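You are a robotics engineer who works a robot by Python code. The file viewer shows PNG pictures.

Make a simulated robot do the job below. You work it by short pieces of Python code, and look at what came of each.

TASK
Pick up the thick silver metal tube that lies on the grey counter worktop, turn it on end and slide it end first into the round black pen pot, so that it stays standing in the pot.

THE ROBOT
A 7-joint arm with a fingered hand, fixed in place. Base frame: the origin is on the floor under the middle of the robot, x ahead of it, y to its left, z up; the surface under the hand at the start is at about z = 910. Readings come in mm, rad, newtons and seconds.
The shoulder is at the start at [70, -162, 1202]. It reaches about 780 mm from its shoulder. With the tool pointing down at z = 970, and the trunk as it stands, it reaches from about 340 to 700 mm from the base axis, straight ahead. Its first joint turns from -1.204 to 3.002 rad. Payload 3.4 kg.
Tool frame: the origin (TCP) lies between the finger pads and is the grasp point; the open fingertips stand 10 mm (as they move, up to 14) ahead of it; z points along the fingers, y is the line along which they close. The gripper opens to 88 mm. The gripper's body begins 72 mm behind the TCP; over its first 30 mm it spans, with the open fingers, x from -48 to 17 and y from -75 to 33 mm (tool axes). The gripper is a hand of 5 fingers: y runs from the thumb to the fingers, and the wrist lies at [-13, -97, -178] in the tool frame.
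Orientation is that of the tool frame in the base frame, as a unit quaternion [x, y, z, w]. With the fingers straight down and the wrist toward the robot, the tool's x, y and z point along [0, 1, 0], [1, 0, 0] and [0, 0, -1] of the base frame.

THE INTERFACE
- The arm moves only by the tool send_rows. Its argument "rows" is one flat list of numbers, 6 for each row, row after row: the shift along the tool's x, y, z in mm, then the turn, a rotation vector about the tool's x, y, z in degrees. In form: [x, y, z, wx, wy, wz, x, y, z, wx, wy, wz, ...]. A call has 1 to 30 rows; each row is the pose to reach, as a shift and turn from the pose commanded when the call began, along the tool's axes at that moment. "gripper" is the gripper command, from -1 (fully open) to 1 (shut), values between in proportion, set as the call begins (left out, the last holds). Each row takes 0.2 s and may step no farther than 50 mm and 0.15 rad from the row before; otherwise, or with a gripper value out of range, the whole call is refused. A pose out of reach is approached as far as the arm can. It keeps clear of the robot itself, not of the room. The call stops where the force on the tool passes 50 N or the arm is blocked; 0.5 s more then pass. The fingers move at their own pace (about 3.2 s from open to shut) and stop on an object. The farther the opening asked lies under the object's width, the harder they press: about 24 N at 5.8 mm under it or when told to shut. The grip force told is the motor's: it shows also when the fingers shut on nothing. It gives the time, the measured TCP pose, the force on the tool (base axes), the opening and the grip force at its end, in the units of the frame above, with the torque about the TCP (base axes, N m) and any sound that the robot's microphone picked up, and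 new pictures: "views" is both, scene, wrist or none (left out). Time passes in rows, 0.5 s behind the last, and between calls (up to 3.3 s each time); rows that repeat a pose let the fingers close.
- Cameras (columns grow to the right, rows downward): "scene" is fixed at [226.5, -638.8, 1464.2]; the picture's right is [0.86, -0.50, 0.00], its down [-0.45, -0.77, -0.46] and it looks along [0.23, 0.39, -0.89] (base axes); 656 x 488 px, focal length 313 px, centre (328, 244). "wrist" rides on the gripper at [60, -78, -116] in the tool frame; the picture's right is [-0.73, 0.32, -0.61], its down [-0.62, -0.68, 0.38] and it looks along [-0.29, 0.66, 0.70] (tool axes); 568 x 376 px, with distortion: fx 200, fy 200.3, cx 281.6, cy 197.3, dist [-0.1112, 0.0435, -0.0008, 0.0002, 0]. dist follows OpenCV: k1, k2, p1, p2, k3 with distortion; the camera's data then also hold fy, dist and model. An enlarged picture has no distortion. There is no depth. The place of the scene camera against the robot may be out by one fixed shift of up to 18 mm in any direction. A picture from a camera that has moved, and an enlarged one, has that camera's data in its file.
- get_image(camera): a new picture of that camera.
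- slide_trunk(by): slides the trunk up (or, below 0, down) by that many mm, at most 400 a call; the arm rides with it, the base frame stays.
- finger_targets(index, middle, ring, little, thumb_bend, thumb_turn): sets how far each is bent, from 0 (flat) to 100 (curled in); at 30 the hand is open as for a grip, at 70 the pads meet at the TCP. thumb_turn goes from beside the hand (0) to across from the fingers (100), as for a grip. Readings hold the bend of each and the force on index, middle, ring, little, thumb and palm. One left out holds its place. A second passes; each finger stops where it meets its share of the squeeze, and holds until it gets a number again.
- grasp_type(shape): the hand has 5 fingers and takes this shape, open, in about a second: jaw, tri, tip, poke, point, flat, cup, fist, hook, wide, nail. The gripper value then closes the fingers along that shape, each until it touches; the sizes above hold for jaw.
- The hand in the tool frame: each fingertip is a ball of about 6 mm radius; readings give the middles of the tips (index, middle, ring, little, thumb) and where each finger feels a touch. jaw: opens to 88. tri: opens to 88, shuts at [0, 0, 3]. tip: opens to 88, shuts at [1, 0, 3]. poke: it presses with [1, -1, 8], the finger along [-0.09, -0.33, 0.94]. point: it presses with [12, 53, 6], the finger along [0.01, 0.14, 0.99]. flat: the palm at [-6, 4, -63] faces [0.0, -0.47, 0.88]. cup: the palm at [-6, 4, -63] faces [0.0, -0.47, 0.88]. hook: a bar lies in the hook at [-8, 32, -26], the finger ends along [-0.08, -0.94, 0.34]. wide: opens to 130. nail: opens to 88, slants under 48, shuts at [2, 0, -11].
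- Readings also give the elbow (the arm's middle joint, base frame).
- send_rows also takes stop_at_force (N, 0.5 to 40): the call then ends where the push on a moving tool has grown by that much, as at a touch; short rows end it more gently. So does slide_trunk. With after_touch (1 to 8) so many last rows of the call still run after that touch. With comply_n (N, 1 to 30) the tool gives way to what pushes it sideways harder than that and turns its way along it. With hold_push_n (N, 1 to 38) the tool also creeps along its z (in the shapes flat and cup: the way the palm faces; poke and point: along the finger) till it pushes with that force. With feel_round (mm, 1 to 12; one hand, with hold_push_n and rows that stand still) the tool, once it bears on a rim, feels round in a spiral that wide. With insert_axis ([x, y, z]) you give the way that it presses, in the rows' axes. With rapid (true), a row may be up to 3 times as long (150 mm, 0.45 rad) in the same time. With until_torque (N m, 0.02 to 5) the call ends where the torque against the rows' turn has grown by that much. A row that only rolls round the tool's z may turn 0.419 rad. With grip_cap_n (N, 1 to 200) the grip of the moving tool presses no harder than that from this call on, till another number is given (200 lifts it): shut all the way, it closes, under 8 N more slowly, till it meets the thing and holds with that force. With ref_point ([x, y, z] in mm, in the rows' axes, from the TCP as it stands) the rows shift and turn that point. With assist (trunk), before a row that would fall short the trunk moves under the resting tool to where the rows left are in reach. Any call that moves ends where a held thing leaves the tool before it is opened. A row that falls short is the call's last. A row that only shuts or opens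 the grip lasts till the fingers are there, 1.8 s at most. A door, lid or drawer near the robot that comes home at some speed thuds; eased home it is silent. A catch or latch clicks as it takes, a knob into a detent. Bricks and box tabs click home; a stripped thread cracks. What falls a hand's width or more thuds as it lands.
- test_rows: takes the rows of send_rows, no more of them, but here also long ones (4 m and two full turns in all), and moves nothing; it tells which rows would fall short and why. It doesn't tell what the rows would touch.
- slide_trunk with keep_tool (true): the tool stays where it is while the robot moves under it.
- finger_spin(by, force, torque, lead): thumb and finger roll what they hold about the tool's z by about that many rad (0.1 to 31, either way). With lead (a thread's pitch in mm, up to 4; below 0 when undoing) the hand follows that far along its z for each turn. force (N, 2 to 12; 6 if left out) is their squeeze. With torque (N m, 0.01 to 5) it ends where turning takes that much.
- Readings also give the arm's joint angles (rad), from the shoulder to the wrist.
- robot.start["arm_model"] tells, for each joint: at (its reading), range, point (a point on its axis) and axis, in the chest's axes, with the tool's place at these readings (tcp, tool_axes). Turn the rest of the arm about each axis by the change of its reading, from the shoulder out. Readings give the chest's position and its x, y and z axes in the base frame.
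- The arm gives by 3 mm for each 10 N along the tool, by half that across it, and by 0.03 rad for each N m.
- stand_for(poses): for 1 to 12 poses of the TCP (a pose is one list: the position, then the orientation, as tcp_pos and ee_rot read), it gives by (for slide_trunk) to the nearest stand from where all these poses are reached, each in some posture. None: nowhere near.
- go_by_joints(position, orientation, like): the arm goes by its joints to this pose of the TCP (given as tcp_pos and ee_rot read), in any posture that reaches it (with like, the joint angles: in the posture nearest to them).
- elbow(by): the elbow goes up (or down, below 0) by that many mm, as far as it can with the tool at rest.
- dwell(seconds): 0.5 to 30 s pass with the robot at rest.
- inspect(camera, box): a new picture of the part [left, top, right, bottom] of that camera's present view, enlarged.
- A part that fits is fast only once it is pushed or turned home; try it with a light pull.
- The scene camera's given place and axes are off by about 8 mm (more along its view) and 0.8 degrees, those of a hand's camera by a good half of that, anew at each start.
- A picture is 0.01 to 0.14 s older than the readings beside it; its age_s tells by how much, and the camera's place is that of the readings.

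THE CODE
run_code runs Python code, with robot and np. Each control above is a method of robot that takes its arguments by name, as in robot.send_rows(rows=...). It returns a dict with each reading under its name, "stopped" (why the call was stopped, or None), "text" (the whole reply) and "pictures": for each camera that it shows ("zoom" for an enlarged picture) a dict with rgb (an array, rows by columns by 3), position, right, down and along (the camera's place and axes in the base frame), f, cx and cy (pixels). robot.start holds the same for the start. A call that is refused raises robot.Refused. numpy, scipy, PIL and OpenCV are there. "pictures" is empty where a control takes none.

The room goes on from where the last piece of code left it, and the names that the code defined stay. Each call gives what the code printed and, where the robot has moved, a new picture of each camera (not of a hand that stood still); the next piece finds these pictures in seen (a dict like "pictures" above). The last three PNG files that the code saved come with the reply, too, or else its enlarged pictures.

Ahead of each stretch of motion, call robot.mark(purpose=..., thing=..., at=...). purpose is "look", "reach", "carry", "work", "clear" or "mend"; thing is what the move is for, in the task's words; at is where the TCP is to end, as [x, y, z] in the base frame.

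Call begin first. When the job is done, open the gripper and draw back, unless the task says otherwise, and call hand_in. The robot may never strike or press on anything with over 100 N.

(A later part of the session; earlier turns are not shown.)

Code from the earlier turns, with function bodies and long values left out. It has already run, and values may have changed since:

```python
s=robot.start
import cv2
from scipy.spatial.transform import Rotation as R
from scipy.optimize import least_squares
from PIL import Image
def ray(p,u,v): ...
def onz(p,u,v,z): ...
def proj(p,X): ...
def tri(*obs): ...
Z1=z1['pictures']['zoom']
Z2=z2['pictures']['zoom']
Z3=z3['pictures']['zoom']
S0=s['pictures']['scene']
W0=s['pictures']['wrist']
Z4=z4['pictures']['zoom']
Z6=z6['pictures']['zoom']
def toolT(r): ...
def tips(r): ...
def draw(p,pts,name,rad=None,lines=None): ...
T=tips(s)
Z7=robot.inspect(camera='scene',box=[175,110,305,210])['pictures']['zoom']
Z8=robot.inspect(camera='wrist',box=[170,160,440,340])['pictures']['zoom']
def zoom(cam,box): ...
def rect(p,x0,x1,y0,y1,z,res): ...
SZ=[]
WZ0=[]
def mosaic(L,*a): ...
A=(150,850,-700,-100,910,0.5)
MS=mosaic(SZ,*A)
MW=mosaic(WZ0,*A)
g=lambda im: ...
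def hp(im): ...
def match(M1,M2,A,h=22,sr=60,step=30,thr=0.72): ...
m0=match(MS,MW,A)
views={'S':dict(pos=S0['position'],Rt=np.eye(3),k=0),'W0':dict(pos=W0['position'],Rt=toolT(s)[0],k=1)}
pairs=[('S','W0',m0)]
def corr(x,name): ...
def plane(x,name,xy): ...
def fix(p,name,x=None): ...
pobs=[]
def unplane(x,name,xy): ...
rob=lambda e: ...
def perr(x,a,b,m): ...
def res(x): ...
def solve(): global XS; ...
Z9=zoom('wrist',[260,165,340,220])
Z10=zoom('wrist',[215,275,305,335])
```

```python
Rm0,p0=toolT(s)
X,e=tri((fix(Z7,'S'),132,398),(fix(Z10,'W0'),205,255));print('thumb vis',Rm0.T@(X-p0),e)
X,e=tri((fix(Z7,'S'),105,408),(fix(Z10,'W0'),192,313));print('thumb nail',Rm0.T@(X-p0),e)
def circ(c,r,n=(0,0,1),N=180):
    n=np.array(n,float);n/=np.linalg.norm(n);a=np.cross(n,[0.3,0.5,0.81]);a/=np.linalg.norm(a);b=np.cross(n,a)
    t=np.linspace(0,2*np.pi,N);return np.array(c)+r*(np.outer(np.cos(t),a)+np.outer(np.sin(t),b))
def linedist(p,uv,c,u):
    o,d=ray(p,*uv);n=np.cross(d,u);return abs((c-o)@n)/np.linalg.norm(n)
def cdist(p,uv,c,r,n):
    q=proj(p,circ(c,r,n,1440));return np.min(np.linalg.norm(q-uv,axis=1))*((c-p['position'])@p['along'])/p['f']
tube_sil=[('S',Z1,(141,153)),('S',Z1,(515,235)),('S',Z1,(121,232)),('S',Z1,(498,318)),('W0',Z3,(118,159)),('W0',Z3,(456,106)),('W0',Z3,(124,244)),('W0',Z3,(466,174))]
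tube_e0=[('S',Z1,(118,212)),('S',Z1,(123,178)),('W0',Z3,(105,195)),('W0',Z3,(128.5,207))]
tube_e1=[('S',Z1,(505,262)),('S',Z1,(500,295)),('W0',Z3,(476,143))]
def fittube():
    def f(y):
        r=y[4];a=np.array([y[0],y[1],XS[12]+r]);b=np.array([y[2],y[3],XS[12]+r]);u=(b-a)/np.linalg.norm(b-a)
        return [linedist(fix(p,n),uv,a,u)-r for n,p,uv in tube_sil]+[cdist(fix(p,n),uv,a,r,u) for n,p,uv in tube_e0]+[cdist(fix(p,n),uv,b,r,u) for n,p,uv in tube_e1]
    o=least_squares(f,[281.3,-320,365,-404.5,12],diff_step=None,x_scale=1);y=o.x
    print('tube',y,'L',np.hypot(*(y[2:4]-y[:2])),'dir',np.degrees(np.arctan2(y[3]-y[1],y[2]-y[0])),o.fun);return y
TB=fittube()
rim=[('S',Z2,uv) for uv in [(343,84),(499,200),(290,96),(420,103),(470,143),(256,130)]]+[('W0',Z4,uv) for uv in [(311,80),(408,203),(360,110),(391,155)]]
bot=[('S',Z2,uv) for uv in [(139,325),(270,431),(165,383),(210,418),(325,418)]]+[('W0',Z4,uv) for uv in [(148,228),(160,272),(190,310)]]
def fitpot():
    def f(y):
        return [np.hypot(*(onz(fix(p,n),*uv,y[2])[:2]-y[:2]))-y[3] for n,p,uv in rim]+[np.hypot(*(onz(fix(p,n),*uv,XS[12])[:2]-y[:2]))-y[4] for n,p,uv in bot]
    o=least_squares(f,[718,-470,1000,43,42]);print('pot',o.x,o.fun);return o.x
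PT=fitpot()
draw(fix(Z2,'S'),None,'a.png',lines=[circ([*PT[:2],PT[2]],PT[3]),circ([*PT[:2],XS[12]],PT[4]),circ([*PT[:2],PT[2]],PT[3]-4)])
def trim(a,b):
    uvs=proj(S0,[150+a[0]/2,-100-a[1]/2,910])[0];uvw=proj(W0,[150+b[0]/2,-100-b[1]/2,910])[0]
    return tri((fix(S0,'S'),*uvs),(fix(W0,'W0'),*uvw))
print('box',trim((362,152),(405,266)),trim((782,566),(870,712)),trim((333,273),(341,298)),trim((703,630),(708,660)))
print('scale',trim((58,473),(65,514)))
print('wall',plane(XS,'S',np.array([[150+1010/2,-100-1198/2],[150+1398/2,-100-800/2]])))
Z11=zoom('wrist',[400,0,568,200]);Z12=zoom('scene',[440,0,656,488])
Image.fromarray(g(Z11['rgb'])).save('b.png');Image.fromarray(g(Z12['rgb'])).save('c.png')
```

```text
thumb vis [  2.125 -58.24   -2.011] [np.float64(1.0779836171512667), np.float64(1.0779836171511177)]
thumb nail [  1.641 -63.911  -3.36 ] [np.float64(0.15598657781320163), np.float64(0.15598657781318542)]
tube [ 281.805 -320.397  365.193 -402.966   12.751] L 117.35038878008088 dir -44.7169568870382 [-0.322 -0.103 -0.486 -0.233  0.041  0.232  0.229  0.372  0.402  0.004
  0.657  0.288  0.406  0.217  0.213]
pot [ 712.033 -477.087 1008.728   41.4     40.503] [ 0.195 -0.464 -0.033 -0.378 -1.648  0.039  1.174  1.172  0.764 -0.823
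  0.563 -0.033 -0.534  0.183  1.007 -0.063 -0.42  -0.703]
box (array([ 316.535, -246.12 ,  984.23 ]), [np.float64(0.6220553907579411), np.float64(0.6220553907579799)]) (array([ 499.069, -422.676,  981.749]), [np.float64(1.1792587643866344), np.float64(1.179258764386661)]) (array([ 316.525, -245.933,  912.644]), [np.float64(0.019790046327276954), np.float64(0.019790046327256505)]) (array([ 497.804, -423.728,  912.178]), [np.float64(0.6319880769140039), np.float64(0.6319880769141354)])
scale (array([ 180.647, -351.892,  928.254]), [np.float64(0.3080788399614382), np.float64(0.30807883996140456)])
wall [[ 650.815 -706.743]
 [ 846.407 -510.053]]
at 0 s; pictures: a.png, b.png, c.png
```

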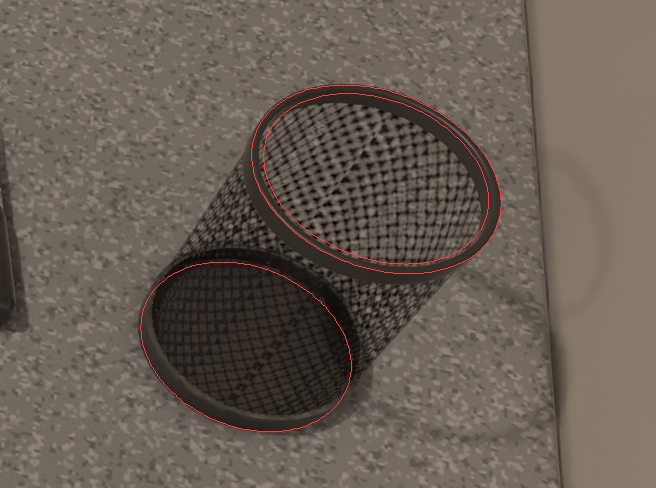

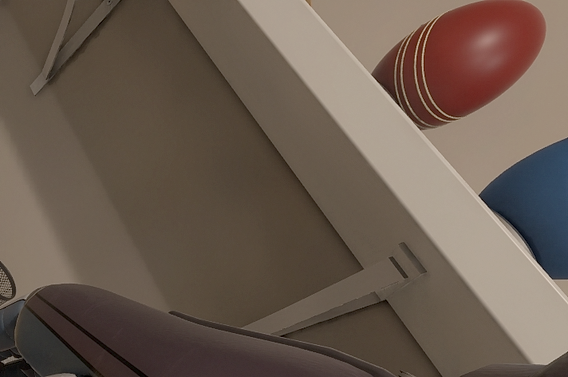

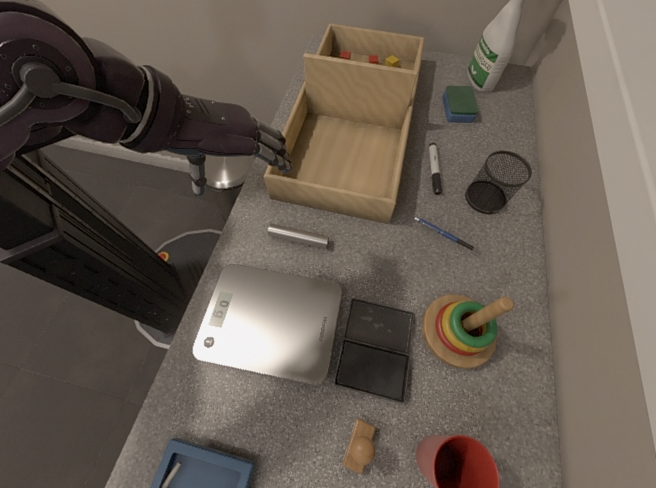

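```python
AM=s['arm_model'];aP=np.array(AM['point']);aA=np.array(AM['axis']);aA/=np.linalg.norm(aA,axis=1)[:,None];aQ=np.array(AM['at']);aR=np.array(AM['range'])
CH=np.array(s['chest position']);CA=np.array(s['chest axes']).T
def fk(q,dz=0):
    Rr=np.eye(3);t=np.zeros(3);pts=[]
    for i in range(7):
        pts.append(Rr@aP[i]+t)
        Ri=R.from_rotvec(aA[i]*(q[i]-aQ[i])).as_matrix()
        t=t+Rr@(aP[i]-Ri@aP[i]);Rr=Rr@Ri
    p=Rr@np.array(AM['tcp'])+t;Rt=Rr@np.array(AM['tool_axes']).T
    c=CH+[0,0,dz]
    return CA@p+c,CA@Rt,np.array(pts)@CA.T+c
print(fk(aQ)[0],fk(aQ)[2])
def ik(p,Rt,q0,dz=0,w=3):
    def f(q):
        pp,RR,_=fk(q,dz);return np.r_[pp-p,300*R.from_matrix(RR@Rt.T).as_rotvec(),w*(q-q0)]
    o=least_squares(f,np.clip(q0,aR[:,0]+.03,aR[:,1]-.03),bounds=(aR[:,0]+.02,aR[:,1]-.02));return o.x,np.linalg.norm(o.fun[:6])
UP=np.array([0,0,1.])
def pickR(a,u):
    a=np.radians(a);z=-UP*np.cos(a)+u*np.sin(a);x=-(u*np.cos(a)+UP*np.sin(a));return np.c_[x,np.cross(z,x),z]
def potR(a,hd):
    a=np.radians(a);h=np.array([np.cos(np.radians(hd)),np.sin(np.radians(hd)),0]);z=-UP*np.sin(a)+h*np.cos(a);x=UP*np.cos(a)+h*np.sin(a);return np.c_[x,np.cross(z,x),z]
u=np.r_[TB[2:4]-TB[:2],0];u/=np.linalg.norm(u)
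pg=np.r_[TB[:2],926]+10*u
for a in(30,40,45,50):
  for dz in(0,60,120,180):
    q,e=ik(pg,pickR(a,u),aQ,dz);print('pick',a,dz,q,round(e,1),fk(q,dz)[2][3])
for a in(35,45):
  for hd in(-5,10,25):
    for dz in(0,60):
      q,e=ik(np.array([712,-477,1021]),potR(a,hd),np.array([1.2,1.0,-0.8,0.8,0.5,0,0]),dz);print('pot',a,hd,dz,q,round(e,1),fk(q,dz)[2][3],fk(q,dz)[2][5])
Sf=fix(S0,'S');Wf=fix(W0,'W0')
print('divider',tri((Sf,304,55),(Wf,154,7)),tri((Sf,417,70),(Wf,270,62)))
nw=np.array([1,-1,0])/2**.5
def onwall(p,uu,vv,d=959):
    o,dd=ray(p,uu,vv);return o+dd*(d-o@nw)/(dd@nw)
Z6f=fix(Z6,'W0')
print('shelf back',onwall(Z6f,280,2),onwall(Z6f,455,243),'bracket',onwall(Z6f,158,84))
zb=onwall(Z6f,280,2)[2]
for uv in[(345,5),(500,240),(560,295)]: X=onz(Z6f,*uv,zb);print(X,X@nw)
```

```text
[ 265.109 -369.643 1155.67 ] [[  69.918  -95.686 1201.444]
 [  69.932 -162.187 1201.391]
 [  15.628 -233.85  1224.083]
 [ -88.588 -414.221 1288.685]
 [  -3.706 -420.957 1312.038]
 [ 168.169 -382.172 1333.465]
 [ 201.305 -382.264 1289.591]]
pick 30 0 [ 1.538  2.047 -2.148  2.493  0.56  -0.478 -0.066] 5.8 [ -50.756 -447.778 1189.773]
pick 30 60 [ 1.762  1.991 -2.546  2.382  0.192 -0.445  0.154] 0.6 [ -34.914 -450.795 1216.978]
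pick 30 120 [ 0.424  1.58  -1.607  2.208 -0.757 -0.608  1.26 ] 0.4 [  79.501 -471.401 1297.693]
pick 30 180 [ 0.161  1.409 -1.4    2.002 -0.885 -0.605  1.348] 0.4 [  87.143 -462.598 1305.76 ]
pick 40 0 [ 1.899  2.251 -2.436  2.493  0.522 -0.535 -0.378] 17.1 [ -93.365 -413.979 1122.725]
pick 40 60 [ 0.62   1.698 -1.788  2.411 -0.754 -0.78   1.091] 0.4 [  58.128 -472.176 1267.347]
pick 40 120 [ 0.308  1.519 -1.582  2.221 -0.878 -0.843  1.201] 0.3 [  83.127 -469.24  1278.849]
pick 40 180 [ 0.205  1.352 -1.528  2.001 -0.973 -0.837  1.284] 0.3 [  90.441 -457.55  1288.644]
pick 45 0 [ 2.015  2.384 -2.514  2.493  0.511 -0.542 -0.56 ] 19.8 [-112.34  -386.712 1089.078]
pick 45 60 [ 0.48   1.656 -1.715  2.412 -0.843 -0.913  1.086] 0.3 [  67.132 -472.425 1257.921]
pick 45 120 [ 0.274  1.481 -1.59   2.214 -0.935 -0.952  1.164] 0.3 [  84.576 -467.336 1267.224]
pick 45 180 [ 0.219  1.316 -1.582  1.987 -1.015 -0.948  1.251] 0.3 [  92.548 -453.964 1278.356]
pick 50 0 [ 0.794  1.813 -1.936  2.493 -0.879 -0.83   1.035] 20.4 [  28.483 -468.536 1227.88 ]
pick 50 60 [ 0.387  1.611 -1.678  2.404 -0.919 -1.033  1.058] 0.3 [  73.108 -472.035 1245.547]
pick 50 120 [ 0.252  1.44  -1.608  2.198 -0.992 -1.055  1.126] 0.3 [  86.015 -464.772 1254.703]
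pick 50 180 [ 0.234  1.277 -1.636  1.965 -1.057 -1.055  1.22 ] 0.3 [  95.17  -449.602 1267.302]
pot 35 -5 0 [ 1.386  0.402 -0.985  0.055  0.19  -0.578  2.179] 24.6 [ 361.471 -261.235 1163.059] [ 592.713 -374.671 1111.883]
pot 35 -5 60 [ 0.982  0.498 -0.356  0.647 -0.267 -0.788  2.158] 0.2 [ 314.557 -300.879 1130.287] [ 568.024 -367.248 1112.651]
pot 35 10 0 [ 0.946  0.579 -0.158  0.863  0.094 -0.787  1.591] 0.2 [ 298.183 -327.38  1071.477] [ 544.62  -408.238 1112.59 ]
pot 35 10 60 [ 0.907  0.514 -0.083  0.704  0.007 -0.603  1.59 ] 0.2 [ 300.301 -312.052 1117.395] [ 544.596 -408.265 1112.602]
pot 35 25 0 [ 1.024  0.715 -0.395  0.716  0.713 -0.611  1.165] 0.2 [ 289.149 -356.313 1098.796] [ 532.547 -453.905 1112.583]
pot 35 25 60 [ 1.015  0.641 -0.387  0.493  0.849 -0.427  0.961] 0.2 [ 299.802 -338.203 1149.836] [ 532.568 -453.912 1112.578]
pot 45 -5 0 [ 1.182  0.543 -0.541  0.631 -0.003 -1.027  1.93 ] 0.1 [ 331.078 -309.154 1120.933] [ 586.259 -368.817 1137.758]
pot 45 -5 60 [ 1.321  0.392 -0.96   0.055  0.239 -0.64   2.062] 1.6 [ 359.319 -258.537 1204.426] [ 587.855 -369.327 1137.672]
pot 45 10 0 [ 1.103  0.623 -0.431  0.732  0.218 -0.896  1.579] 0.1 [ 311.849 -332.743 1108.357] [ 562.578 -405.059 1137.752]
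pot 45 10 60 [ 1.06   0.572 -0.427  0.574  0.17  -0.718  1.618] 0.2 [ 314.889 -319.309 1153.799] [ 562.568 -405.081 1137.759]
pot 45 25 0 [ 1.152  0.691 -0.51   0.617  0.658 -0.736  1.134] 0.1 [ 305.815 -348.228 1123.821] [ 549.061 -446.181 1137.751]
pot 45 25 60 [ 1.141  0.611 -0.492  0.381  0.728 -0.539  0.991] 0.2 [ 317.464 -328.412 1175.565] [ 549.093 -446.204 1137.748]
divider (array([ 507.581,  -67.04 , 1063.727]), [np.float64(0.5039281215223005), np.float64(0.5039281215221216)]) (array([ 679.671, -221.855, 1063.224]), [np.float64(0.9039479669696799), np.float64(0.9039479669698007)])
shelf back [ 969.87  -386.361 1336.362] [ 663.04  -693.191 1335.901] bracket [1022.021 -334.21  1147.845]
[ 615.197 -390.968 1336.362] 711.4658923218107
[ 516.602 -589.699 1336.362] 782.2725593289026
[ 454.812 -598.796 1336.362] 745.0133758198142
at 0 s; pictures: none, as the robot has not moved
```

```python
def quat(Rt): return R.from_matrix(Rt).as_quat().tolist()
def row(pc,Rc,p,Rt): return np.r_[Rc.T@(np.array(p)-pc),np.degrees(R.from_matrix(Rc.T@Rt).as_rotvec())]
for a in(35,40,45):
    P=[list(pg)+quat(pickR(a,u)),[712,-477,1021]+quat(potR(a,12)),[712,-477,1140]+quat(potR(a,12))]
    print(a,robot.stand_for(poses=[[float(v) for v in p] for p in P])['text'])
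    rows=np.r_[row(p0,Rm0,pg+[0,0,90],pickR(a,u)),row(p0,Rm0,pg,pickR(a,u)),row(p0,Rm0,pg+[0,0,120],pickR(a,u)),row(p0,Rm0,[712,-477,1140],potR(a,12)),row(p0,Rm0,[712,-477,1021],potR(a,12))]
    print(robot.test_rows(rows=rows.tolist())['text'])
```

```text
35 by: None
would fall short: row 1, 2, 3, 4 (row 1: joint 4 at its end (1 is at the shoulder); short by 100.0 mm and 0.646 rad; another posture of the arm reaches the last pose; with assist the robot looks for a place from which the rows are in reach)
fingertips at the last pose, as now bent (base frame): [[727.0, -523.0, 1024.0], [721.0, -525.0, 1012.0], [710.0, -527.0, 1002.0], [690.0, -530.0, 1001.0], [703.0, -426.0, 1020.0]]
40 by: None
would fall short: row 1, 2, 3, 4 (row 1: joint 4 at its end (1 is at the shoulder); short by 106.0 mm and 0.733 rad; another posture of the arm reaches the last pose; with assist the robot looks for a place from which the rows are in reach)
fingertips at the last pose, as now bent (base frame): [[728.0, -522.0, 1024.0], [720.0, -525.0, 1012.0], [709.0, -528.0, 1004.0], [688.0, -530.0, 1004.0], [703.0, -426.0, 1020.0]]
45 by: None
would fall short: row 1, 2, 3, 4 (row 1: joint 4 at its end (1 is at the shoulder); short by 111.0 mm and 0.803 rad; another posture of the arm reaches the last pose; with assist the robot looks for a place from which the rows are in reach)
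fingertips at the last pose, as now bent (base frame): [[728.0, -522.0, 1023.0], [719.0, -525.0, 1013.0], [707.0, -528.0, 1005.0], [687.0, -530.0, 1007.0], [703.0, -426.0, 1020.0]]
at 0 s; pictures: scene, wrist
```

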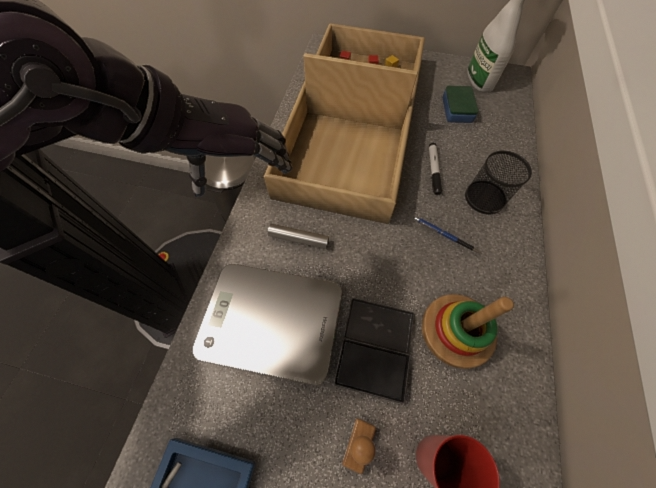

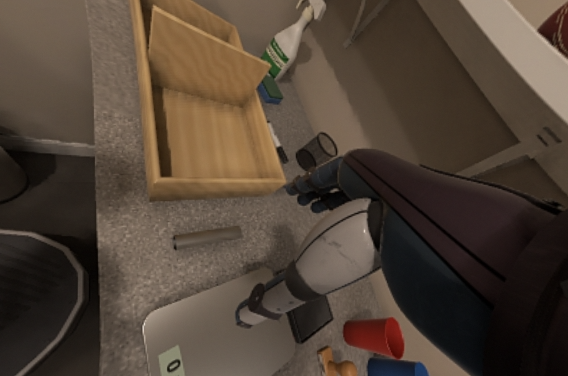

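```python
def sf(*P): return robot.stand_for(poses=[[float(v) for v in list(p)+quat(Rt)] for p,Rt in P])['text']
for a in(20,30,35,40,45,50):
    print(a,'pick',sf((pg,pickR(a,u))),'| hover',sf((pg,pickR(a,u)),(pg+[0,0,60],pickR(a,u))))
    for hd in(0,12,25):
        print('    pot',hd,sf(([712,-477,1021],potR(a,hd))),'|',sf(([712,-477,1135],potR(a,hd))),'|',sf(([712,-477,1135],potR(a,hd)),([712,-477,1021],potR(a,hd))),'|',sf((pg,pickR(a,u)),([712,-477,1135],potR(a,hd))))
```

```text
20 pick by: 0.0 | hover by: 0.0
    pot 0 by: -100.0 | by: 0.0 | by: -100.0 | by: 0.0
    pot 12 by: -100.0 | by: 0.0 | by: -100.0 | by: 0.0
    pot 25 by: -100.0 | by: 0.0 | by: -100.0 | by: 0.0
30 pick by: 0.0 | hover by: 100.0
    pot 0 by: -100.0 | by: 0.0 | by: 0.0 | by: 0.0
    pot 12 by: -100.0 | by: 0.0 | by: 0.0 | by: 0.0
    pot 25 by: -100.0 | by: 0.0 | by: None | by: 0.0
35 pick by: 100.0 | hover by: 100.0
    pot 0 by: -100.0 | by: 0.0 | by: 0.0 | by: 100.0
    pot 12 by: -100.0 | by: 0.0 | by: 0.0 | by: 100.0
    pot 25 by: None | by: None | by: None | by: None
40 pick by: 100.0 | hover by: 100.0
    pot 0 by: -100.0 | by: None | by: None | by: None
    pot 12 by: -100.0 | by: 0.0 | by: None | by: None
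    pot 25 by: None | by: None | by: None | by: None
45 pick by: 100.0 | hover by: 100.0
    pot 0 by: None | by: None | by: None | by: None
    pot 12 by: None | by: None | by: None | by: None
    pot 25 by: None | by: None | by: None | by: None
50 pick by: 100.0 | hover by: 100.0
    pot 0 by: None | by: None | by: None | by: None
    pot 12 by: None | by: None | by: None | by: None
    pot 25 by: None | by: None | by: None | by: None
at 0 s; pictures: scene, wrist
```

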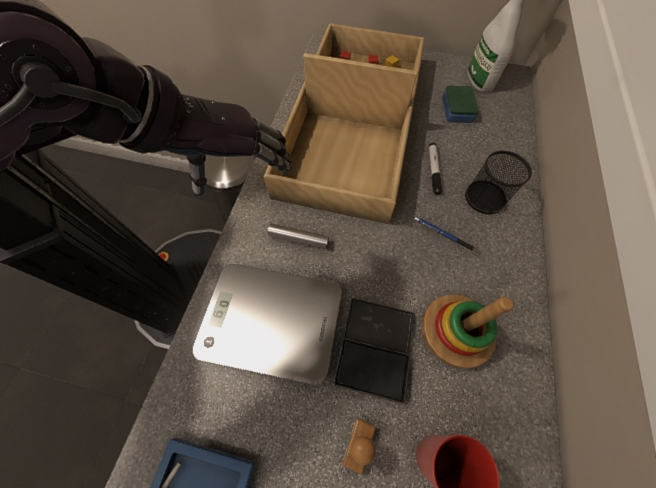

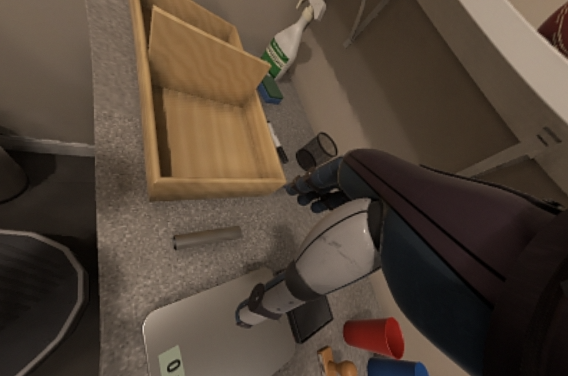

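```python
robot.mark(purpose='reach',thing='thick silver metal tube',at=[float(v) for v in pg])
r=robot.slide_trunk(by=80,keep_tool=True);print(r['text'])
r=robot.grasp_type(shape='tri');print(r['text'])
```

```text
t: 1.8
tcp_pos: [264.3, -372.7, 1155.0]
ee_rot: [0.707, 0.708, 0.003, -0.001]
contact_force: [0.0, -0.2, -0.2]
ft_torque: [-0.01, 0.01, 0.01]
finger_gap: 87.4
gripper_force: 0.0
shape: jaw
bend: [30.0, 30.0, 30.0, 30.0, 30.0, 97.0]
finger forces: [0.0, 0.0, 0.0, 0.0, 0.0, 0.2]
fingertips: [[4.4, 49.8, 1.9], [-9.4, 49.6, 3.6], [-22.9, 50.0, -0.4], [-36.3, 48.4, -15.4], [-0.1, -50.7, 1.3]]
joint angles: [1.187, 2.267, -1.164, 2.47, 1.614, -0.824, 0.321]
elbow: [-92.1, -414.5, 1361.1]
trunk travel left (down, up): [-768.0, 172.0]
chest position: [-0.5, -3.1, 1281.4]
chest axes: [[1.0, 0.0, 0.0008], [0.0, 1.0, 0.0023], [-0.0008, -0.0023, 1.0]]
t: 2.7
tcp_pos: [264.3, -372.8, 1155.5]
ee_rot: [0.707, 0.708, 0.002, -0.001]
contact_force: [0.3, 0.2, -0.1]
ft_torque: [0.03, 0.02, 0.01]
finger_gap: 86.5
gripper_force: 0.0
shape: tri
bend: [31.0, 30.0, 92.0, 93.0, 30.0, 97.0]
finger forces: [0.0, 0.1, 0.1, 0.0, 0.0, 0.1]
fingertips: [[6.9, 48.6, 2.0], [-6.6, 50.3, 2.5], [-21.8, -5.8, -41.9], [-31.7, -7.9, -46.9], [-0.1, -50.7, 1.3]]
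joint angles: [1.189, 2.269, -1.162, 2.468, 1.616, -0.826, 0.319]
elbow: [-92.1, -414.5, 1361.1]
trunk travel left (down, up): [-768.0, 172.0]
chest position: [-0.5, -3.2, 1281.3]
chest axes: [[1.0, 0.0, 0.0008], [0.0, 1.0, 0.0023], [-0.0008, -0.0023, 1.0]]
at 3 s; pictures: scene, wrist
```

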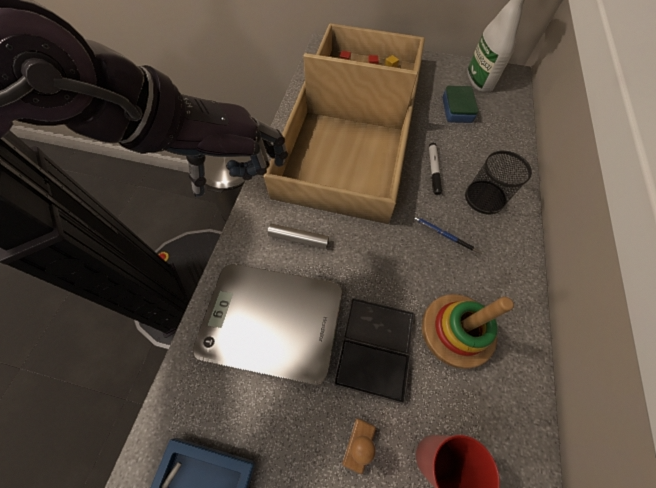

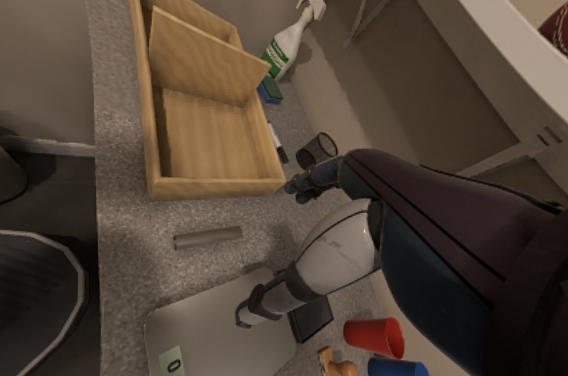

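```python
Rc,pc=toolT(r)
AT=35
vv=np.cross(UP,u)   # toward the box
Rg=pickR(AT,u)
ph=np.r_[TB[:2],926+55]+10*u
sm=lambda t:np.clip(t,0,1)**2*(3-2*np.clip(t,0,1))
yaw=R.from_matrix(pickR(0,u)@Rc.T).as_rotvec()
N=14;path=[]
for i in range(1,N+1):
    t=i/N;k=sm(t)
    Rt=R.from_rotvec(yaw*sm(t/0.8)).as_matrix()@Rc@R.from_rotvec([0,-np.radians(AT)*sm((t-0.2)/0.8),0]).as_matrix()
    path.append((pc+(ph-pc)*k+u*12*np.sin(np.pi*k),Rt))
print(np.abs(path[-1][1]-Rg).max())
def rows_of(path,pc,Rc): return np.concatenate([row(pc,Rc,p,Rt) for p,Rt in path]).tolist()
def report(path,pc,Rc,sh):
    pp,RR=pc,Rc
    for p,Rt in path:
        w=p+Rt@[-13,-97,-178]
        print(p,'step',round(np.linalg.norm(p-pp),1),round(R.from_matrix(RR.T@Rt).magnitude(),3),'wrist',w.round(),round(np.linalg.norm(w-sh)),'cam',(p+Rt@[60,-78,-116]).round());pp,RR=p,Rt
SH=np.array([70,-162,1281.])
report(path,pc,Rc,SH)
print(robot.test_rows(rows=rows_of(path+[(ph-[0,0,57],Rg)],pc,Rc))['text'])
Zh=zoom('scene',[130,70,310,205]);draw(fix(Zh,'S'),tips(r),'a.png',6)
```

```text
1.1102230246251565e-16
[ 265.049 -372.525 1152.956] step 2.7 0.018 wrist [ 168. -388. 1331.] 251 cam [ 186. -315. 1269.]
[ 267.14  -371.749 1145.834] step 7.5 0.049 wrist [ 171. -392. 1324.] 255 cam [ 185. -318. 1262.]
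[ 270.297 -370.504 1134.896] step 11.5 0.073 wrist [ 176. -398. 1313.] 260 cam [ 185. -322. 1251.]
[ 274.153 -368.731 1120.905] step 14.6 0.093 wrist [ 182. -401. 1299.] 264 cam [ 184. -326. 1236.]
[ 278.238 -366.27  1104.625] step 17.0 0.11 wrist [ 187. -400. 1283.] 266 cam [ 183. -329. 1217.]
[ 282.042 -362.92  1086.819] step 18.5 0.121 wrist [ 191. -397. 1265.] 264 cam [ 180. -330. 1195.]
[ 285.133 -358.56  1068.25 ] step 19.3 0.126 wrist [ 191. -390. 1245.] 261 cam [ 176. -329. 1171.]
[ 287.28  -353.265 1049.681] step 19.4 0.123 wrist [ 188. -382. 1225.] 256 cam [ 172. -328. 1145.]
[ 288.499 -347.356 1031.875] step 18.8 0.112 wrist [ 183. -373. 1203.] 252 cam [ 166. -325. 1120.]
[ 289.006 -341.353 1015.595] step 17.4 0.095 wrist [ 176. -363. 1183.] 248 cam [ 161. -321. 1096.]
[ 289.096 -335.851 1001.604] step 15.0 0.074 wrist [ 168. -352. 1164.] 244 cam [ 157. -315. 1074.]
[ 289.024 -331.408  990.666] step 11.8 0.057 wrist [ 161. -342. 1148.] 241 cam [ 154. -308. 1057.]
[ 288.943 -328.481  983.544] step 7.7 0.038 wrist [ 157. -335. 1138.] 240 cam [ 152. -303. 1046.]
[ 288.911 -327.433  981.   ] step 2.8 0.014 wrist [ 156. -332. 1134.] 240 cam [ 152. -301. 1042.]
every row is in reach
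fingertips at the last pose, as now bent (base frame): [[321.0, -288.0, 918.0], [330.0, -296.0, 925.0], [280.0, -325.0, 970.0], [282.0, -330.0, 979.0], [255.0, -362.0, 923.0]]
at 3 s; pictures: scene, wrist, a.png
```

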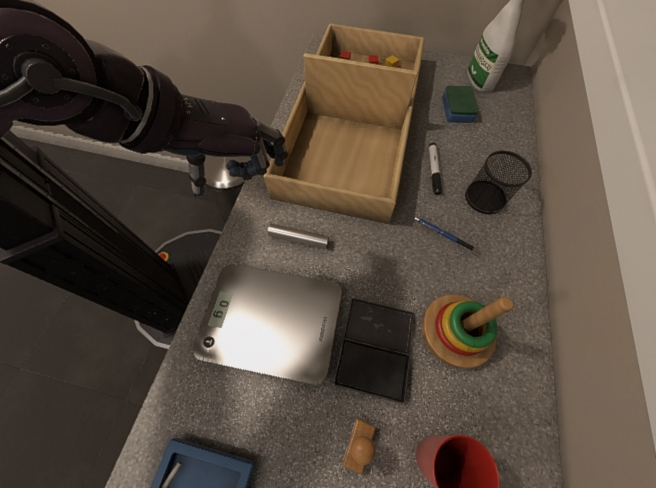

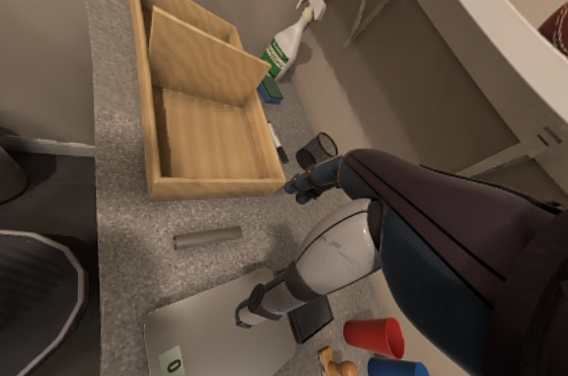

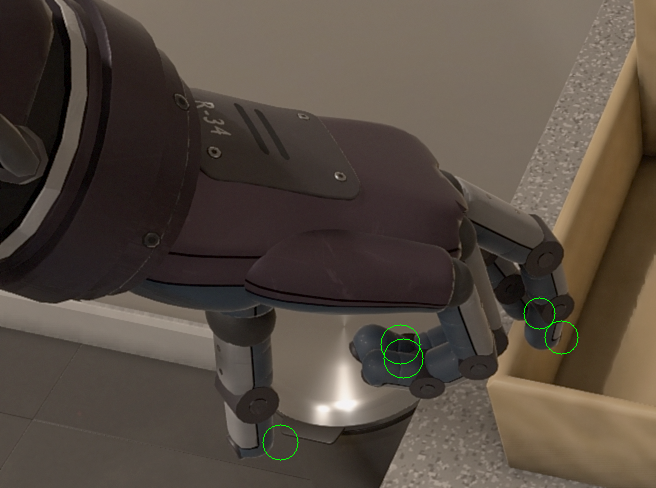

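```python
robot.mark(purpose='reach',thing='thick silver metal tube',at=[float(v) for v in pg])
r=robot.send_rows(rows=rows_of(path,pc,Rc),gripper=-0.25);print(r['text'])
pc,Rc=path[-1];r1=r
print(tips(r))
```

```text
t: 6.6
tcp_pos: [290.5, -326.9, 980.6]
ee_rot: [0.364, 0.882, -0.114, 0.277]
contact_force: [-0.4, -0.3, 0.1]
ft_torque: [-0.02, 0.0, 0.0]
finger_gap: 54.6
gripper_force: 0.1
shape: tri
bend: [45.0, 45.0, 95.0, 96.0, 45.0, 99.0]
finger forces: [0.0, 0.1, 0.1, 0.1, 0.0, 0.1]
fingertips: [[7.7, 32.8, 3.1], [-7.2, 33.1, 2.5], [-21.3, -5.4, -47.3], [-31.2, -6.6, -51.8], [-0.6, -34.3, 3.2]]
joint angles: [1.689, 2.044, -2.41, 2.503, 0.175, -0.531, 0.127]
elbow: [-50.1, -444.9, 1244.0]
joints allow a turn about the tool's z of: [0.175, -1.745]
trunk travel left (down, up): [-768.0, 172.0]
chest position: [-1.9, -3.2, 1279.9]
chest axes: [[1.0, 0.0, 0.0006], [0.0, 1.0, 0.0023], [-0.0006, -0.0023, 1.0]]
[[ 310.408 -300.434  973.674]
 [ 319.042 -308.605  982.682]
 [ 279.897 -324.011 1031.584]
 [ 282.983 -328.781 1040.934]
 [ 267.96  -352.857  978.298]]
at 7 s; pictures: scene, wrist
```

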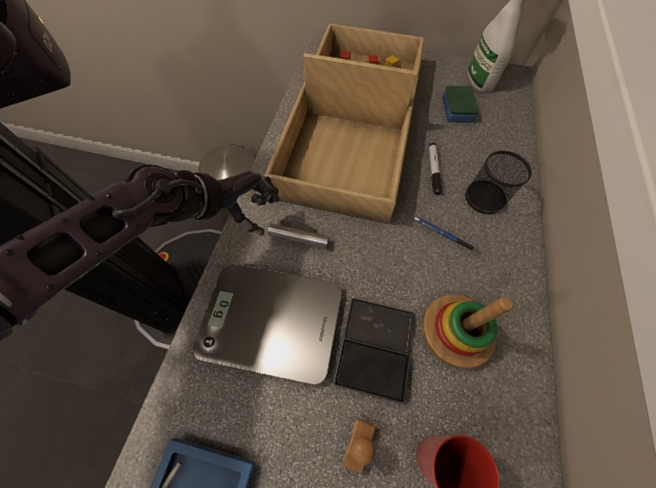

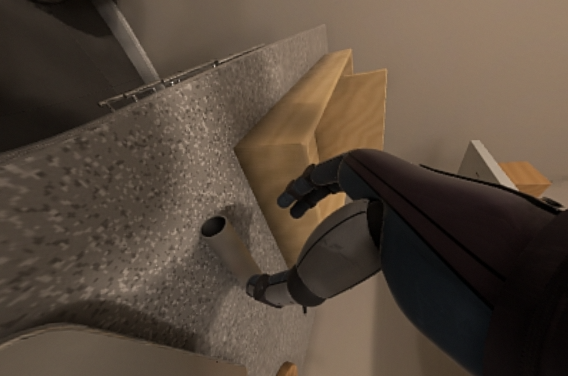

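```python
W1=seen['wrist']
WZ1=[]
for x in range(0,260,80):
    for y in range(60,290,70):
        WZ1.append(zoom('wrist',[x,y,x+130,y+86]))
A1=(150,500,-520,-100,910,0.5)
MS1=mosaic(SZ,*A1);MW01=mosaic(WZ0,*A1);MW1=mosaic(WZ1,*A1)
m1=match(MS1,MW1,A1,step=24);m2=match(MW01,MW1,A1,step=24)
views['W1']=dict(pos=W1['position'],Rt=toolT(r1)[0],k=1)
pairs=[('S','W0',m0),('S','W1',m1),('W0','W1',m2)]
solve();TB=fittube();PT=fitpot()
def tubelines(a,b,rr):
    uu=(b-a)/np.linalg.norm(b-a);return [circ(a,rr,uu),circ(b,rr,uu),circ((a+b)/2,rr,uu)]
ta=np.r_[TB[:2],XS[12]+TB[4]];tb=np.r_[TB[2:4],XS[12]+TB[4]]
Z13=zoom('wrist',[175,170,355,310]);Z14=zoom('scene',[215,165,340,258]);Z15=zoom('wrist',[185,205,285,290])
draw(fix(Z13,'W1'),tips(r1),'a.png',6,tubelines(ta,tb,TB[4]));draw(fix(Z14,'S'),tips(r1),'b.png',6,tubelines(ta,tb,TB[4]));draw(fix(Z15,'W1'),None,'c.png')
```

```text
scene [-2.299 -1.65  -5.228 -0.263 -0.219 -0.751] 
wrist [-3.708  4.64   0.165  0.415  0.331 -0.104] z 913.8020357253779 
sd [2.054 1.378 2.719 0.059 0.046 0.191 1.159 1.796 2.247 0.091 0.076 0.182
 2.31 ] 
poses [[-0.107 -0.169  0.056  0.083  0.08  -0.035]
 [ 0.113  0.173 -0.102 -0.031 -0.048  0.063]]
S W0 159 [0.057 0.056]
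S W1 82 [0.03  0.035]
W0 W1 120 [0.045 0.054]
tube [ 281.152 -322.172  365.457 -405.427   12.974] L 118.48503690447329 dir -44.64104256020765 [-0.379 -0.584 -1.19  -0.501  0.119 -0.171 -0.648 -0.012  1.759  2.732
  1.432  5.128  1.072  0.355  1.521]
pot [ 709.517 -481.036 1011.498   40.966   40.015] [ 0.216 -0.502 -0.007 -0.355 -1.627  0.056  1.121  1.148  0.749 -0.798
  0.56  -0.026 -0.53   0.175  1.035 -0.083 -0.428 -0.701]
at 7 s; pictures: a.png, b.png, c.png
```

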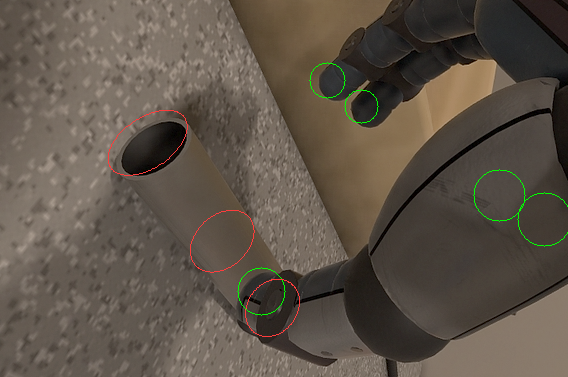

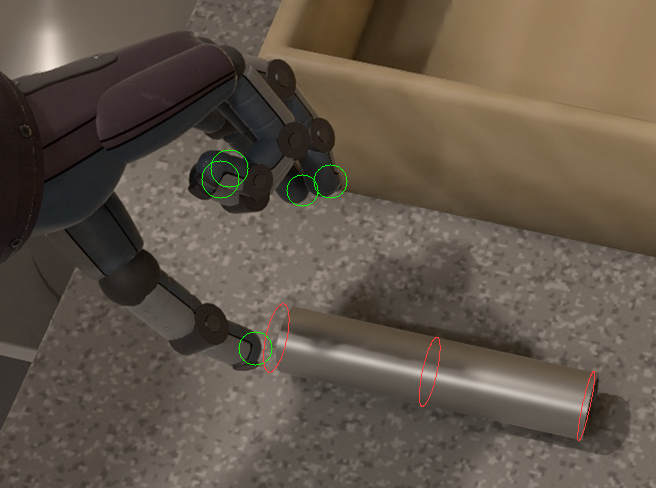

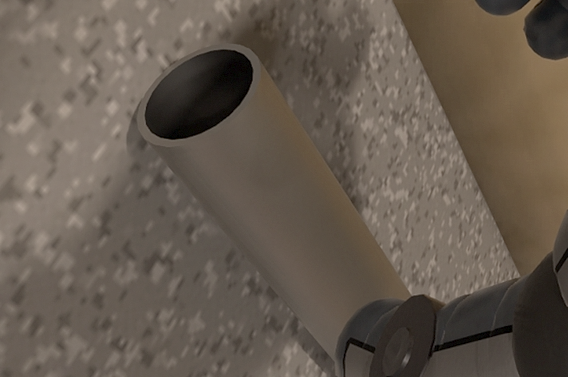

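```python
T1=tips(r1)
pobs=[('W1',Z13,T1[0],np.array([335,83]),5),('W1',Z13,T1[1],np.array([367,112]),5),('S',Z14,T1[0],np.array([295,188]),5),('S',Z14,T1[1],np.array([326,183]),5),
      ('W0',Z9,T[1],np.array([305,243]),12),('W0',Z9,T[2],np.array([395,292]),12)]
solve()
tube_e0=[('S',Z1,(118,212)),('W0',Z3,(105,195)),('W0',Z3,(128.5,207))][1:]+[('W1',Z15,uv) for uv in[(228,43),(261,72),(137,120),(166,147),(170,66),(225,126)]]
tube_sil2=tube_sil+[('W1',Z15,(256,55)),('W1',Z15,(408,293)),('W1',Z15,(146,140)),('W1',Z15,(330,358))]
def edist(p,uv,c,rr,n):
    q=proj(p,circ(c,rr,n,361));d=q[1:]-q[:-1];t=np.clip(((uv-q[:-1])*d).sum(1)/(d*d).sum(1),0,1)
    e=uv-(q[:-1]+t[:,None]*d);i=np.argmin((e*e).sum(1))
    return (e[i,0]*d[i,1]-e[i,1]*d[i,0])/np.linalg.norm(d[i])*((c-p['position'])@p['along'])/p['f']
def fittube():
    F={id(p):fix(p,n) for n,p,_ in tube_sil2+tube_e0+tube_e1}
    def f(y):
        rr=y[4];a=np.array([y[0],y[1],XS[12]+rr+y[5]]);b=np.array([y[2],y[3],XS[12]+rr+y[5]]);uu=(b-a)/np.linalg.norm(b-a)
        return [linedist(F[id(p)],uv,a,uu)-rr for n,p,uv in tube_sil2]+[edist(F[id(p)],np.array(uv),a,rr,uu) for n,p,uv in tube_e0]+[edist(F[id(p)],np.array(uv),b,rr,uu) for n,p,uv in tube_e1]+[y[5]*0.3]
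    o=least_squares(f,[282,-324,364,-406,12.5,0]);y=o.x
    print('tube',y,'L',np.hypot(*(y[2:4]-y[:2])),'dir',np.degrees(np.arctan2(y[3]-y[1],y[2]-y[0])),o.fun);return y
TB=fittube();PT=fitpot()
ta=np.r_[TB[:2],XS[12]+TB[4]+TB[5]];tb=np.r_[TB[2:4],ta[2]];print(ta,tb)
draw(fix(Z13,'W1'),tips(r1),'a.png',6,tubelines(ta,tb,TB[4]));draw(fix(Z14,'S'),tips(r1),'b.png',6,tubelines(ta,tb,TB[4]))
print('orientation error',np.degrees(R.from_matrix(toolT(r1)[0]@Rc.T).as_rotvec()))
```

```text
scene [-0.238 -0.477 -8.42  -0.267 -0.217 -0.733] 
wrist [-2.568  6.648  3.209  0.41   0.327 -0.119] z 910.7186901029922 
sd [1.245 1.143 1.859 0.058 0.046 0.174 0.748 0.933 1.122 0.089 0.076 0.169
 1.02 ] 
poses [[-0.164 -0.246 -0.103  0.081  0.085 -0.034]
 [ 0.085  0.34  -0.081 -0.026 -0.05   0.065]]
S W0 159 [0.057 0.057]
S W1 82 [0.03  0.036]
W0 W1 120 [0.046 0.054]
tube [ 285.868 -323.587  367.139 -404.608   12.558    0.978] L 114.75796985572222 dir -44.911952383151224 [-0.392 -0.082 -0.364 -0.207  0.24   0.518  0.021  0.079 -0.176 -0.459
 -0.051  0.166  0.125  0.817  0.216 -0.259  0.103 -0.111  0.239 -0.305
  1.025  0.268  1.38   0.293]
pot [ 711.385 -479.794 1008.392   40.957   40.002] [ 0.217 -0.505 -0.005 -0.356 -1.628  0.058  1.121  1.146  0.749 -0.796
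  0.562 -0.025 -0.53   0.175  1.038 -0.085 -0.43  -0.704]
[ 285.868 -323.587  924.254] [ 367.139 -404.608  924.254]
orientation error [ 0.123  0.079 -0.125]
at 7 s; pictures: a.png, b.png
```

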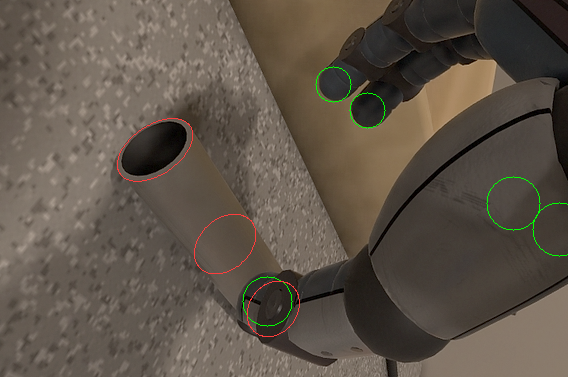

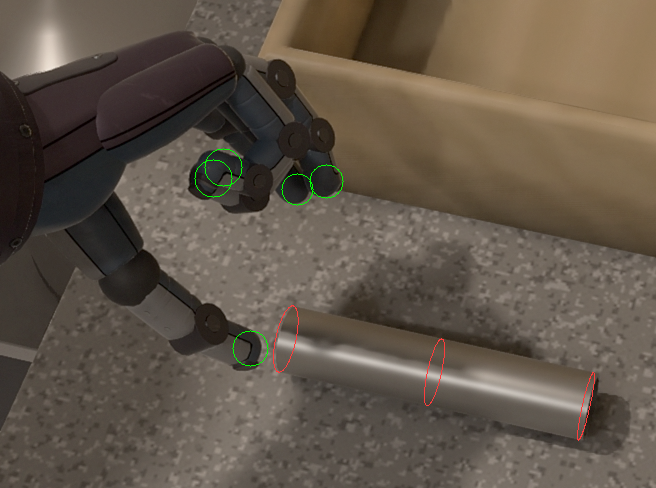

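```python
def intool(p,rr):
    Rt,pp=toolT(rr);q=dict(p);q['position']=Rt.T@(p['position']-pp)
    for k in('right','down','along'):q[k]=Rt.T@p[k]
    return q
ca=intool(fix(Zh,'S'),s);cb=intool(fix(Z14,'S'),r1)
ut=np.array([-np.cos(np.radians(AT)),0,np.sin(np.radians(AT))]);wt=np.cross(ut,[0,1,0])
for n,a,b in[('little PIP',(478,368),(293,137)),('little DIP',(428,387),(260,181)),('little MCP',(458,285),(232,68)),('mid PIP',(545,260),(281,77)),('mid DIP',(561,305),(322,134)),('hypothenar',(250,290),(102,140)),('thumb IP',(258,408),(210,323))]:
    X,e=tri((ca,*a),(cb,*b));print(n,X,round(e[0],1),'u',round(X@ut,1),'w',round(X@wt,1))
u=(tb-ta)/np.linalg.norm(tb-ta);Rg=pickR(AT,u)
pg=np.r_[ta[:2],925.6]+11*u;print(pg)
N=7;path=[(pc+(pg-pc)*np.array([sm(i/N/0.7),sm(i/N/0.7),sm(i/N)]),Rg) for i in range(1,N+1)]
print(robot.test_rows(rows=rows_of(path,pc,Rc))['text'])
```

```text
little PIP [-39.583  15.106 -36.724] 1.6 u 11.4 w 52.8
little DIP [-36.806  -1.715 -37.738] 3.9 u 8.5 w 52.0
little MCP [-39.162  17.331 -67.64 ] 0.3 u -6.7 w 77.9
mid PIP [ -5.032  55.023 -28.334] 0.2 u -12.1 w 26.1
mid DIP [ 8.668 61.488  7.069] 2.1 u -3.0 w -10.8
hypothenar [-42.179 -32.963 -96.473] 0.5 u -20.8 w 103.2
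thumb IP [-14.144 -44.773 -25.579] 1.8 u -3.1 w 29.1
[ 293.658 -331.353  925.6  ]
every row is in reach
fingertips at the last pose, as now bent (base frame): [[315.0, -304.0, 919.0], [323.0, -312.0, 927.0], [283.0, -327.0, 976.0], [286.0, -332.0, 986.0], [271.0, -355.0, 923.0]]
at 7 s; pictures: scene, wrist
```

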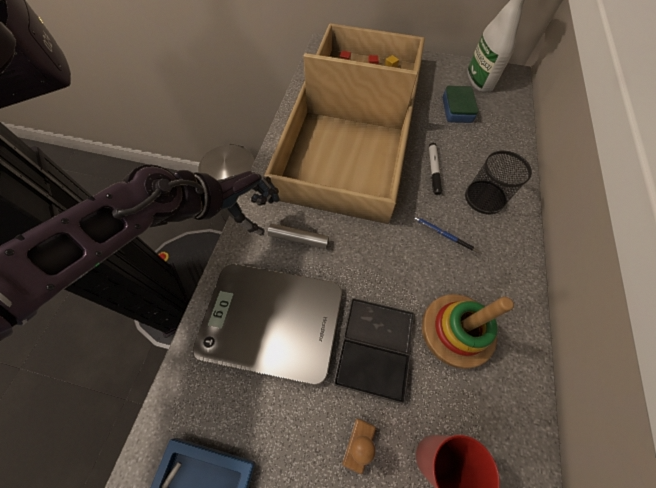

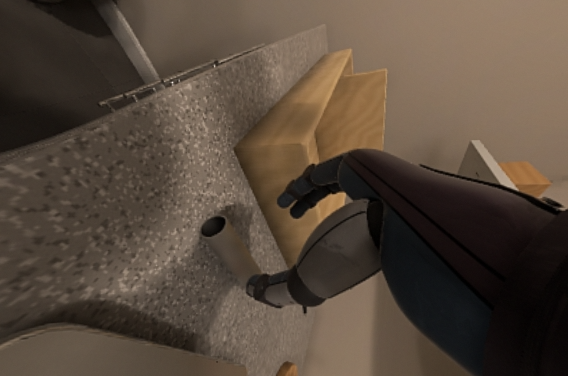

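```python
robot.mark(purpose='reach',thing='thick silver metal tube',at=[float(v) for v in pg])
r=robot.send_rows(rows=rows_of(path,pc,Rc));print(r['text'])
pc,Rc=path[-1];r2=r
print(tips(r));vv=np.cross(UP,u);print((tips(r)-ta)@np.c_[u,vv,UP])
def fixw(p,rr):
    Rt=toolT(rr)[0];q=dict(p);q['position']=p['position']+Rt@XS[6:9];Rr=R.from_rotvec(np.radians(Rt@XS[9:12])).as_matrix()
    for k in('right','down','along'): q[k]=Rr@p[k]
    return q
draw(fixw(zoom('wrist',[215,160,395,320]),r),tips(r),'a.png',6,tubelines(ta,tb,TB[4]));draw(fix(zoom('scene',[225,185,340,270]),'S'),tips(r),'b.png',6,tubelines(ta,tb,TB[4]))
```

```text
t: 8.5
tcp_pos: [294.2, -330.7, 924.8]
ee_rot: [0.364, 0.881, -0.116, 0.278]
contact_force: [0.1, -0.5, -0.2]
ft_torque: [-0.01, 0.04, -0.02]
finger_gap: 54.6
gripper_force: 0.1
shape: tri
bend: [45.0, 45.0, 95.0, 96.0, 45.0, 99.0]
finger forces: [0.0, 0.1, 0.1, 0.0, 0.1, 0.0]
fingertips: [[7.7, 32.8, 3.1], [-7.2, 33.1, 2.5], [-21.3, -5.4, -47.3], [-31.2, -6.6, -51.8], [-0.6, -34.3, 3.2]]
joint angles: [1.545, 1.752, -2.581, 2.332, -0.545, -0.581, 0.892]
elbow: [25.4, -471.2, 1261.6]
joints allow a turn about the tool's z of: [0.698, -0.349]
trunk travel left (down, up): [-768.0, 172.0]
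chest position: [0.7, -3.0, 1283.0]
chest axes: [[1.0, 0.0, 0.0005], [0.0, 1.0, 0.0023], [-0.0005, -0.0023, 1.0]]
[[ 314.156 -304.297  917.772]
 [ 322.77  -312.441  926.825]
 [ 283.558 -327.565  975.761]
 [ 286.629 -332.298  985.135]
 [ 271.62  -356.63   922.595]]
[[  6.415  33.633  -6.482]
 [ 18.265  33.946   2.57 ]
 [  1.173  -4.449  51.507]
 [  6.689  -5.632  60.881]
 [ 13.24  -33.46   -1.66 ]]
at 8 s; pictures: scene, wrist, a.png, b.png
```

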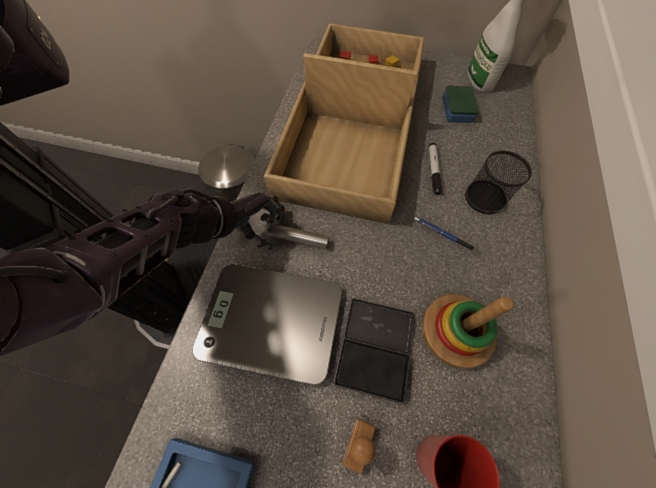

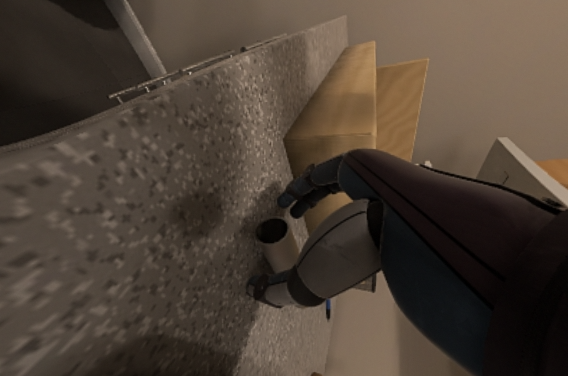

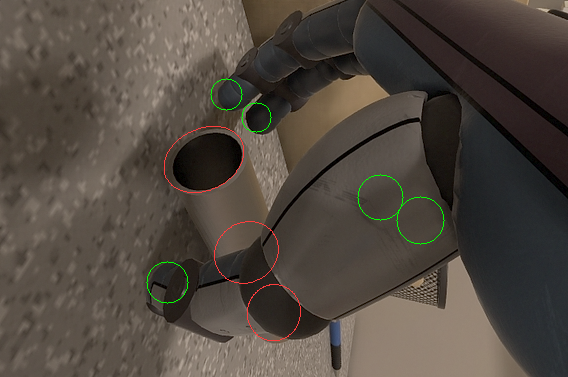

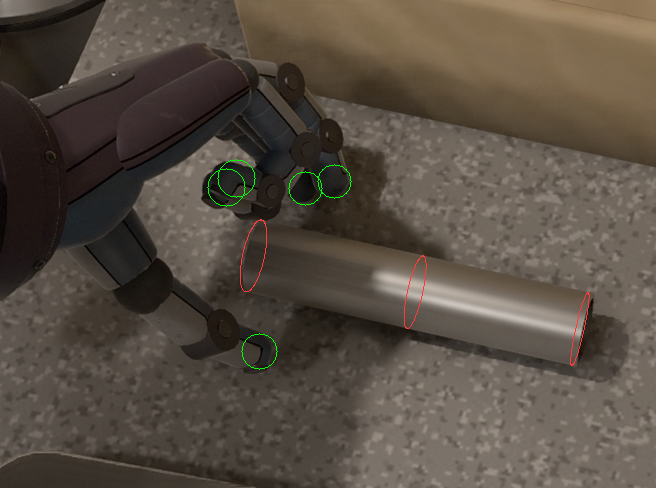

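```python
path=[(pc+[0,0,0.7],Rc)]*7
r=robot.send_rows(rows=rows_of(path,pc,Rc),gripper=1);print(r['text'])
pc,Rc=path[-1];r3=r
print((tips(r)-ta)@np.c_[u,vv,UP])
Zg=zoom('wrist',[215,160,395,320])
draw(fixw(Zg,r),tips(r),'a.png',6,tubelines(ta,tb,TB[4]));draw(fix(zoom('scene',[225,185,340,270]),'S'),tips(r),'b.png',6,tubelines(ta,tb,TB[4]))
```

```text
t: 11.5
tcp_pos: [294.3, -331.5, 927.2]
ee_rot: [0.364, 0.881, -0.116, 0.278]
contact_force: [-0.3, -0.6, 2.2]
mean force: [0.21, 0.21, 1.58]
ft_torque: [0.0, -0.03, 0.08]
finger_gap: 13.6
gripper_force: 24.4
shape: tri
bend: [63.0, 63.0, 100.0, 100.0, 60.0, 100.0]
finger forces: [11.9, 11.4, 0.1, 0.0, 24.4, 0.1]
fingertips: [[10.7, 13.4, 3.1], [-7.0, 14.4, 3.9], [-20.8, -5.0, -55.1], [-31.4, -5.4, -59.7], [-0.6, -16.7, 2.5]]
touch: [[9.1, 10.0, 3.8], [-5.9, 10.9, 5.1], -, -, [-0.6, -14.0, 3.0]]
joint angles: [1.541, 1.758, -2.573, 2.335, -0.536, -0.579, 0.881]
elbow: [25.5, -467.8, 1261.6]
joints allow a turn about the tool's z of: [0.698, -0.349]
trunk travel left (down, up): [-768.0, 172.0]
chest position: [0.5, -2.9, 1283.0]
chest axes: [[1.0, 0.0, 0.0006], [0.0, 1.0, 0.0022], [-0.0006, -0.0022, 1.0]]
[[  4.588  13.734  -5.767]
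 [ 19.534  14.748   3.747]
 [ -3.083  -4.531  60.002]
 [  2.949  -4.913  69.859]
 [ 13.48  -16.355   1.278]]
at 12 s; pictures: scene, wrist, a.png, b.png
```

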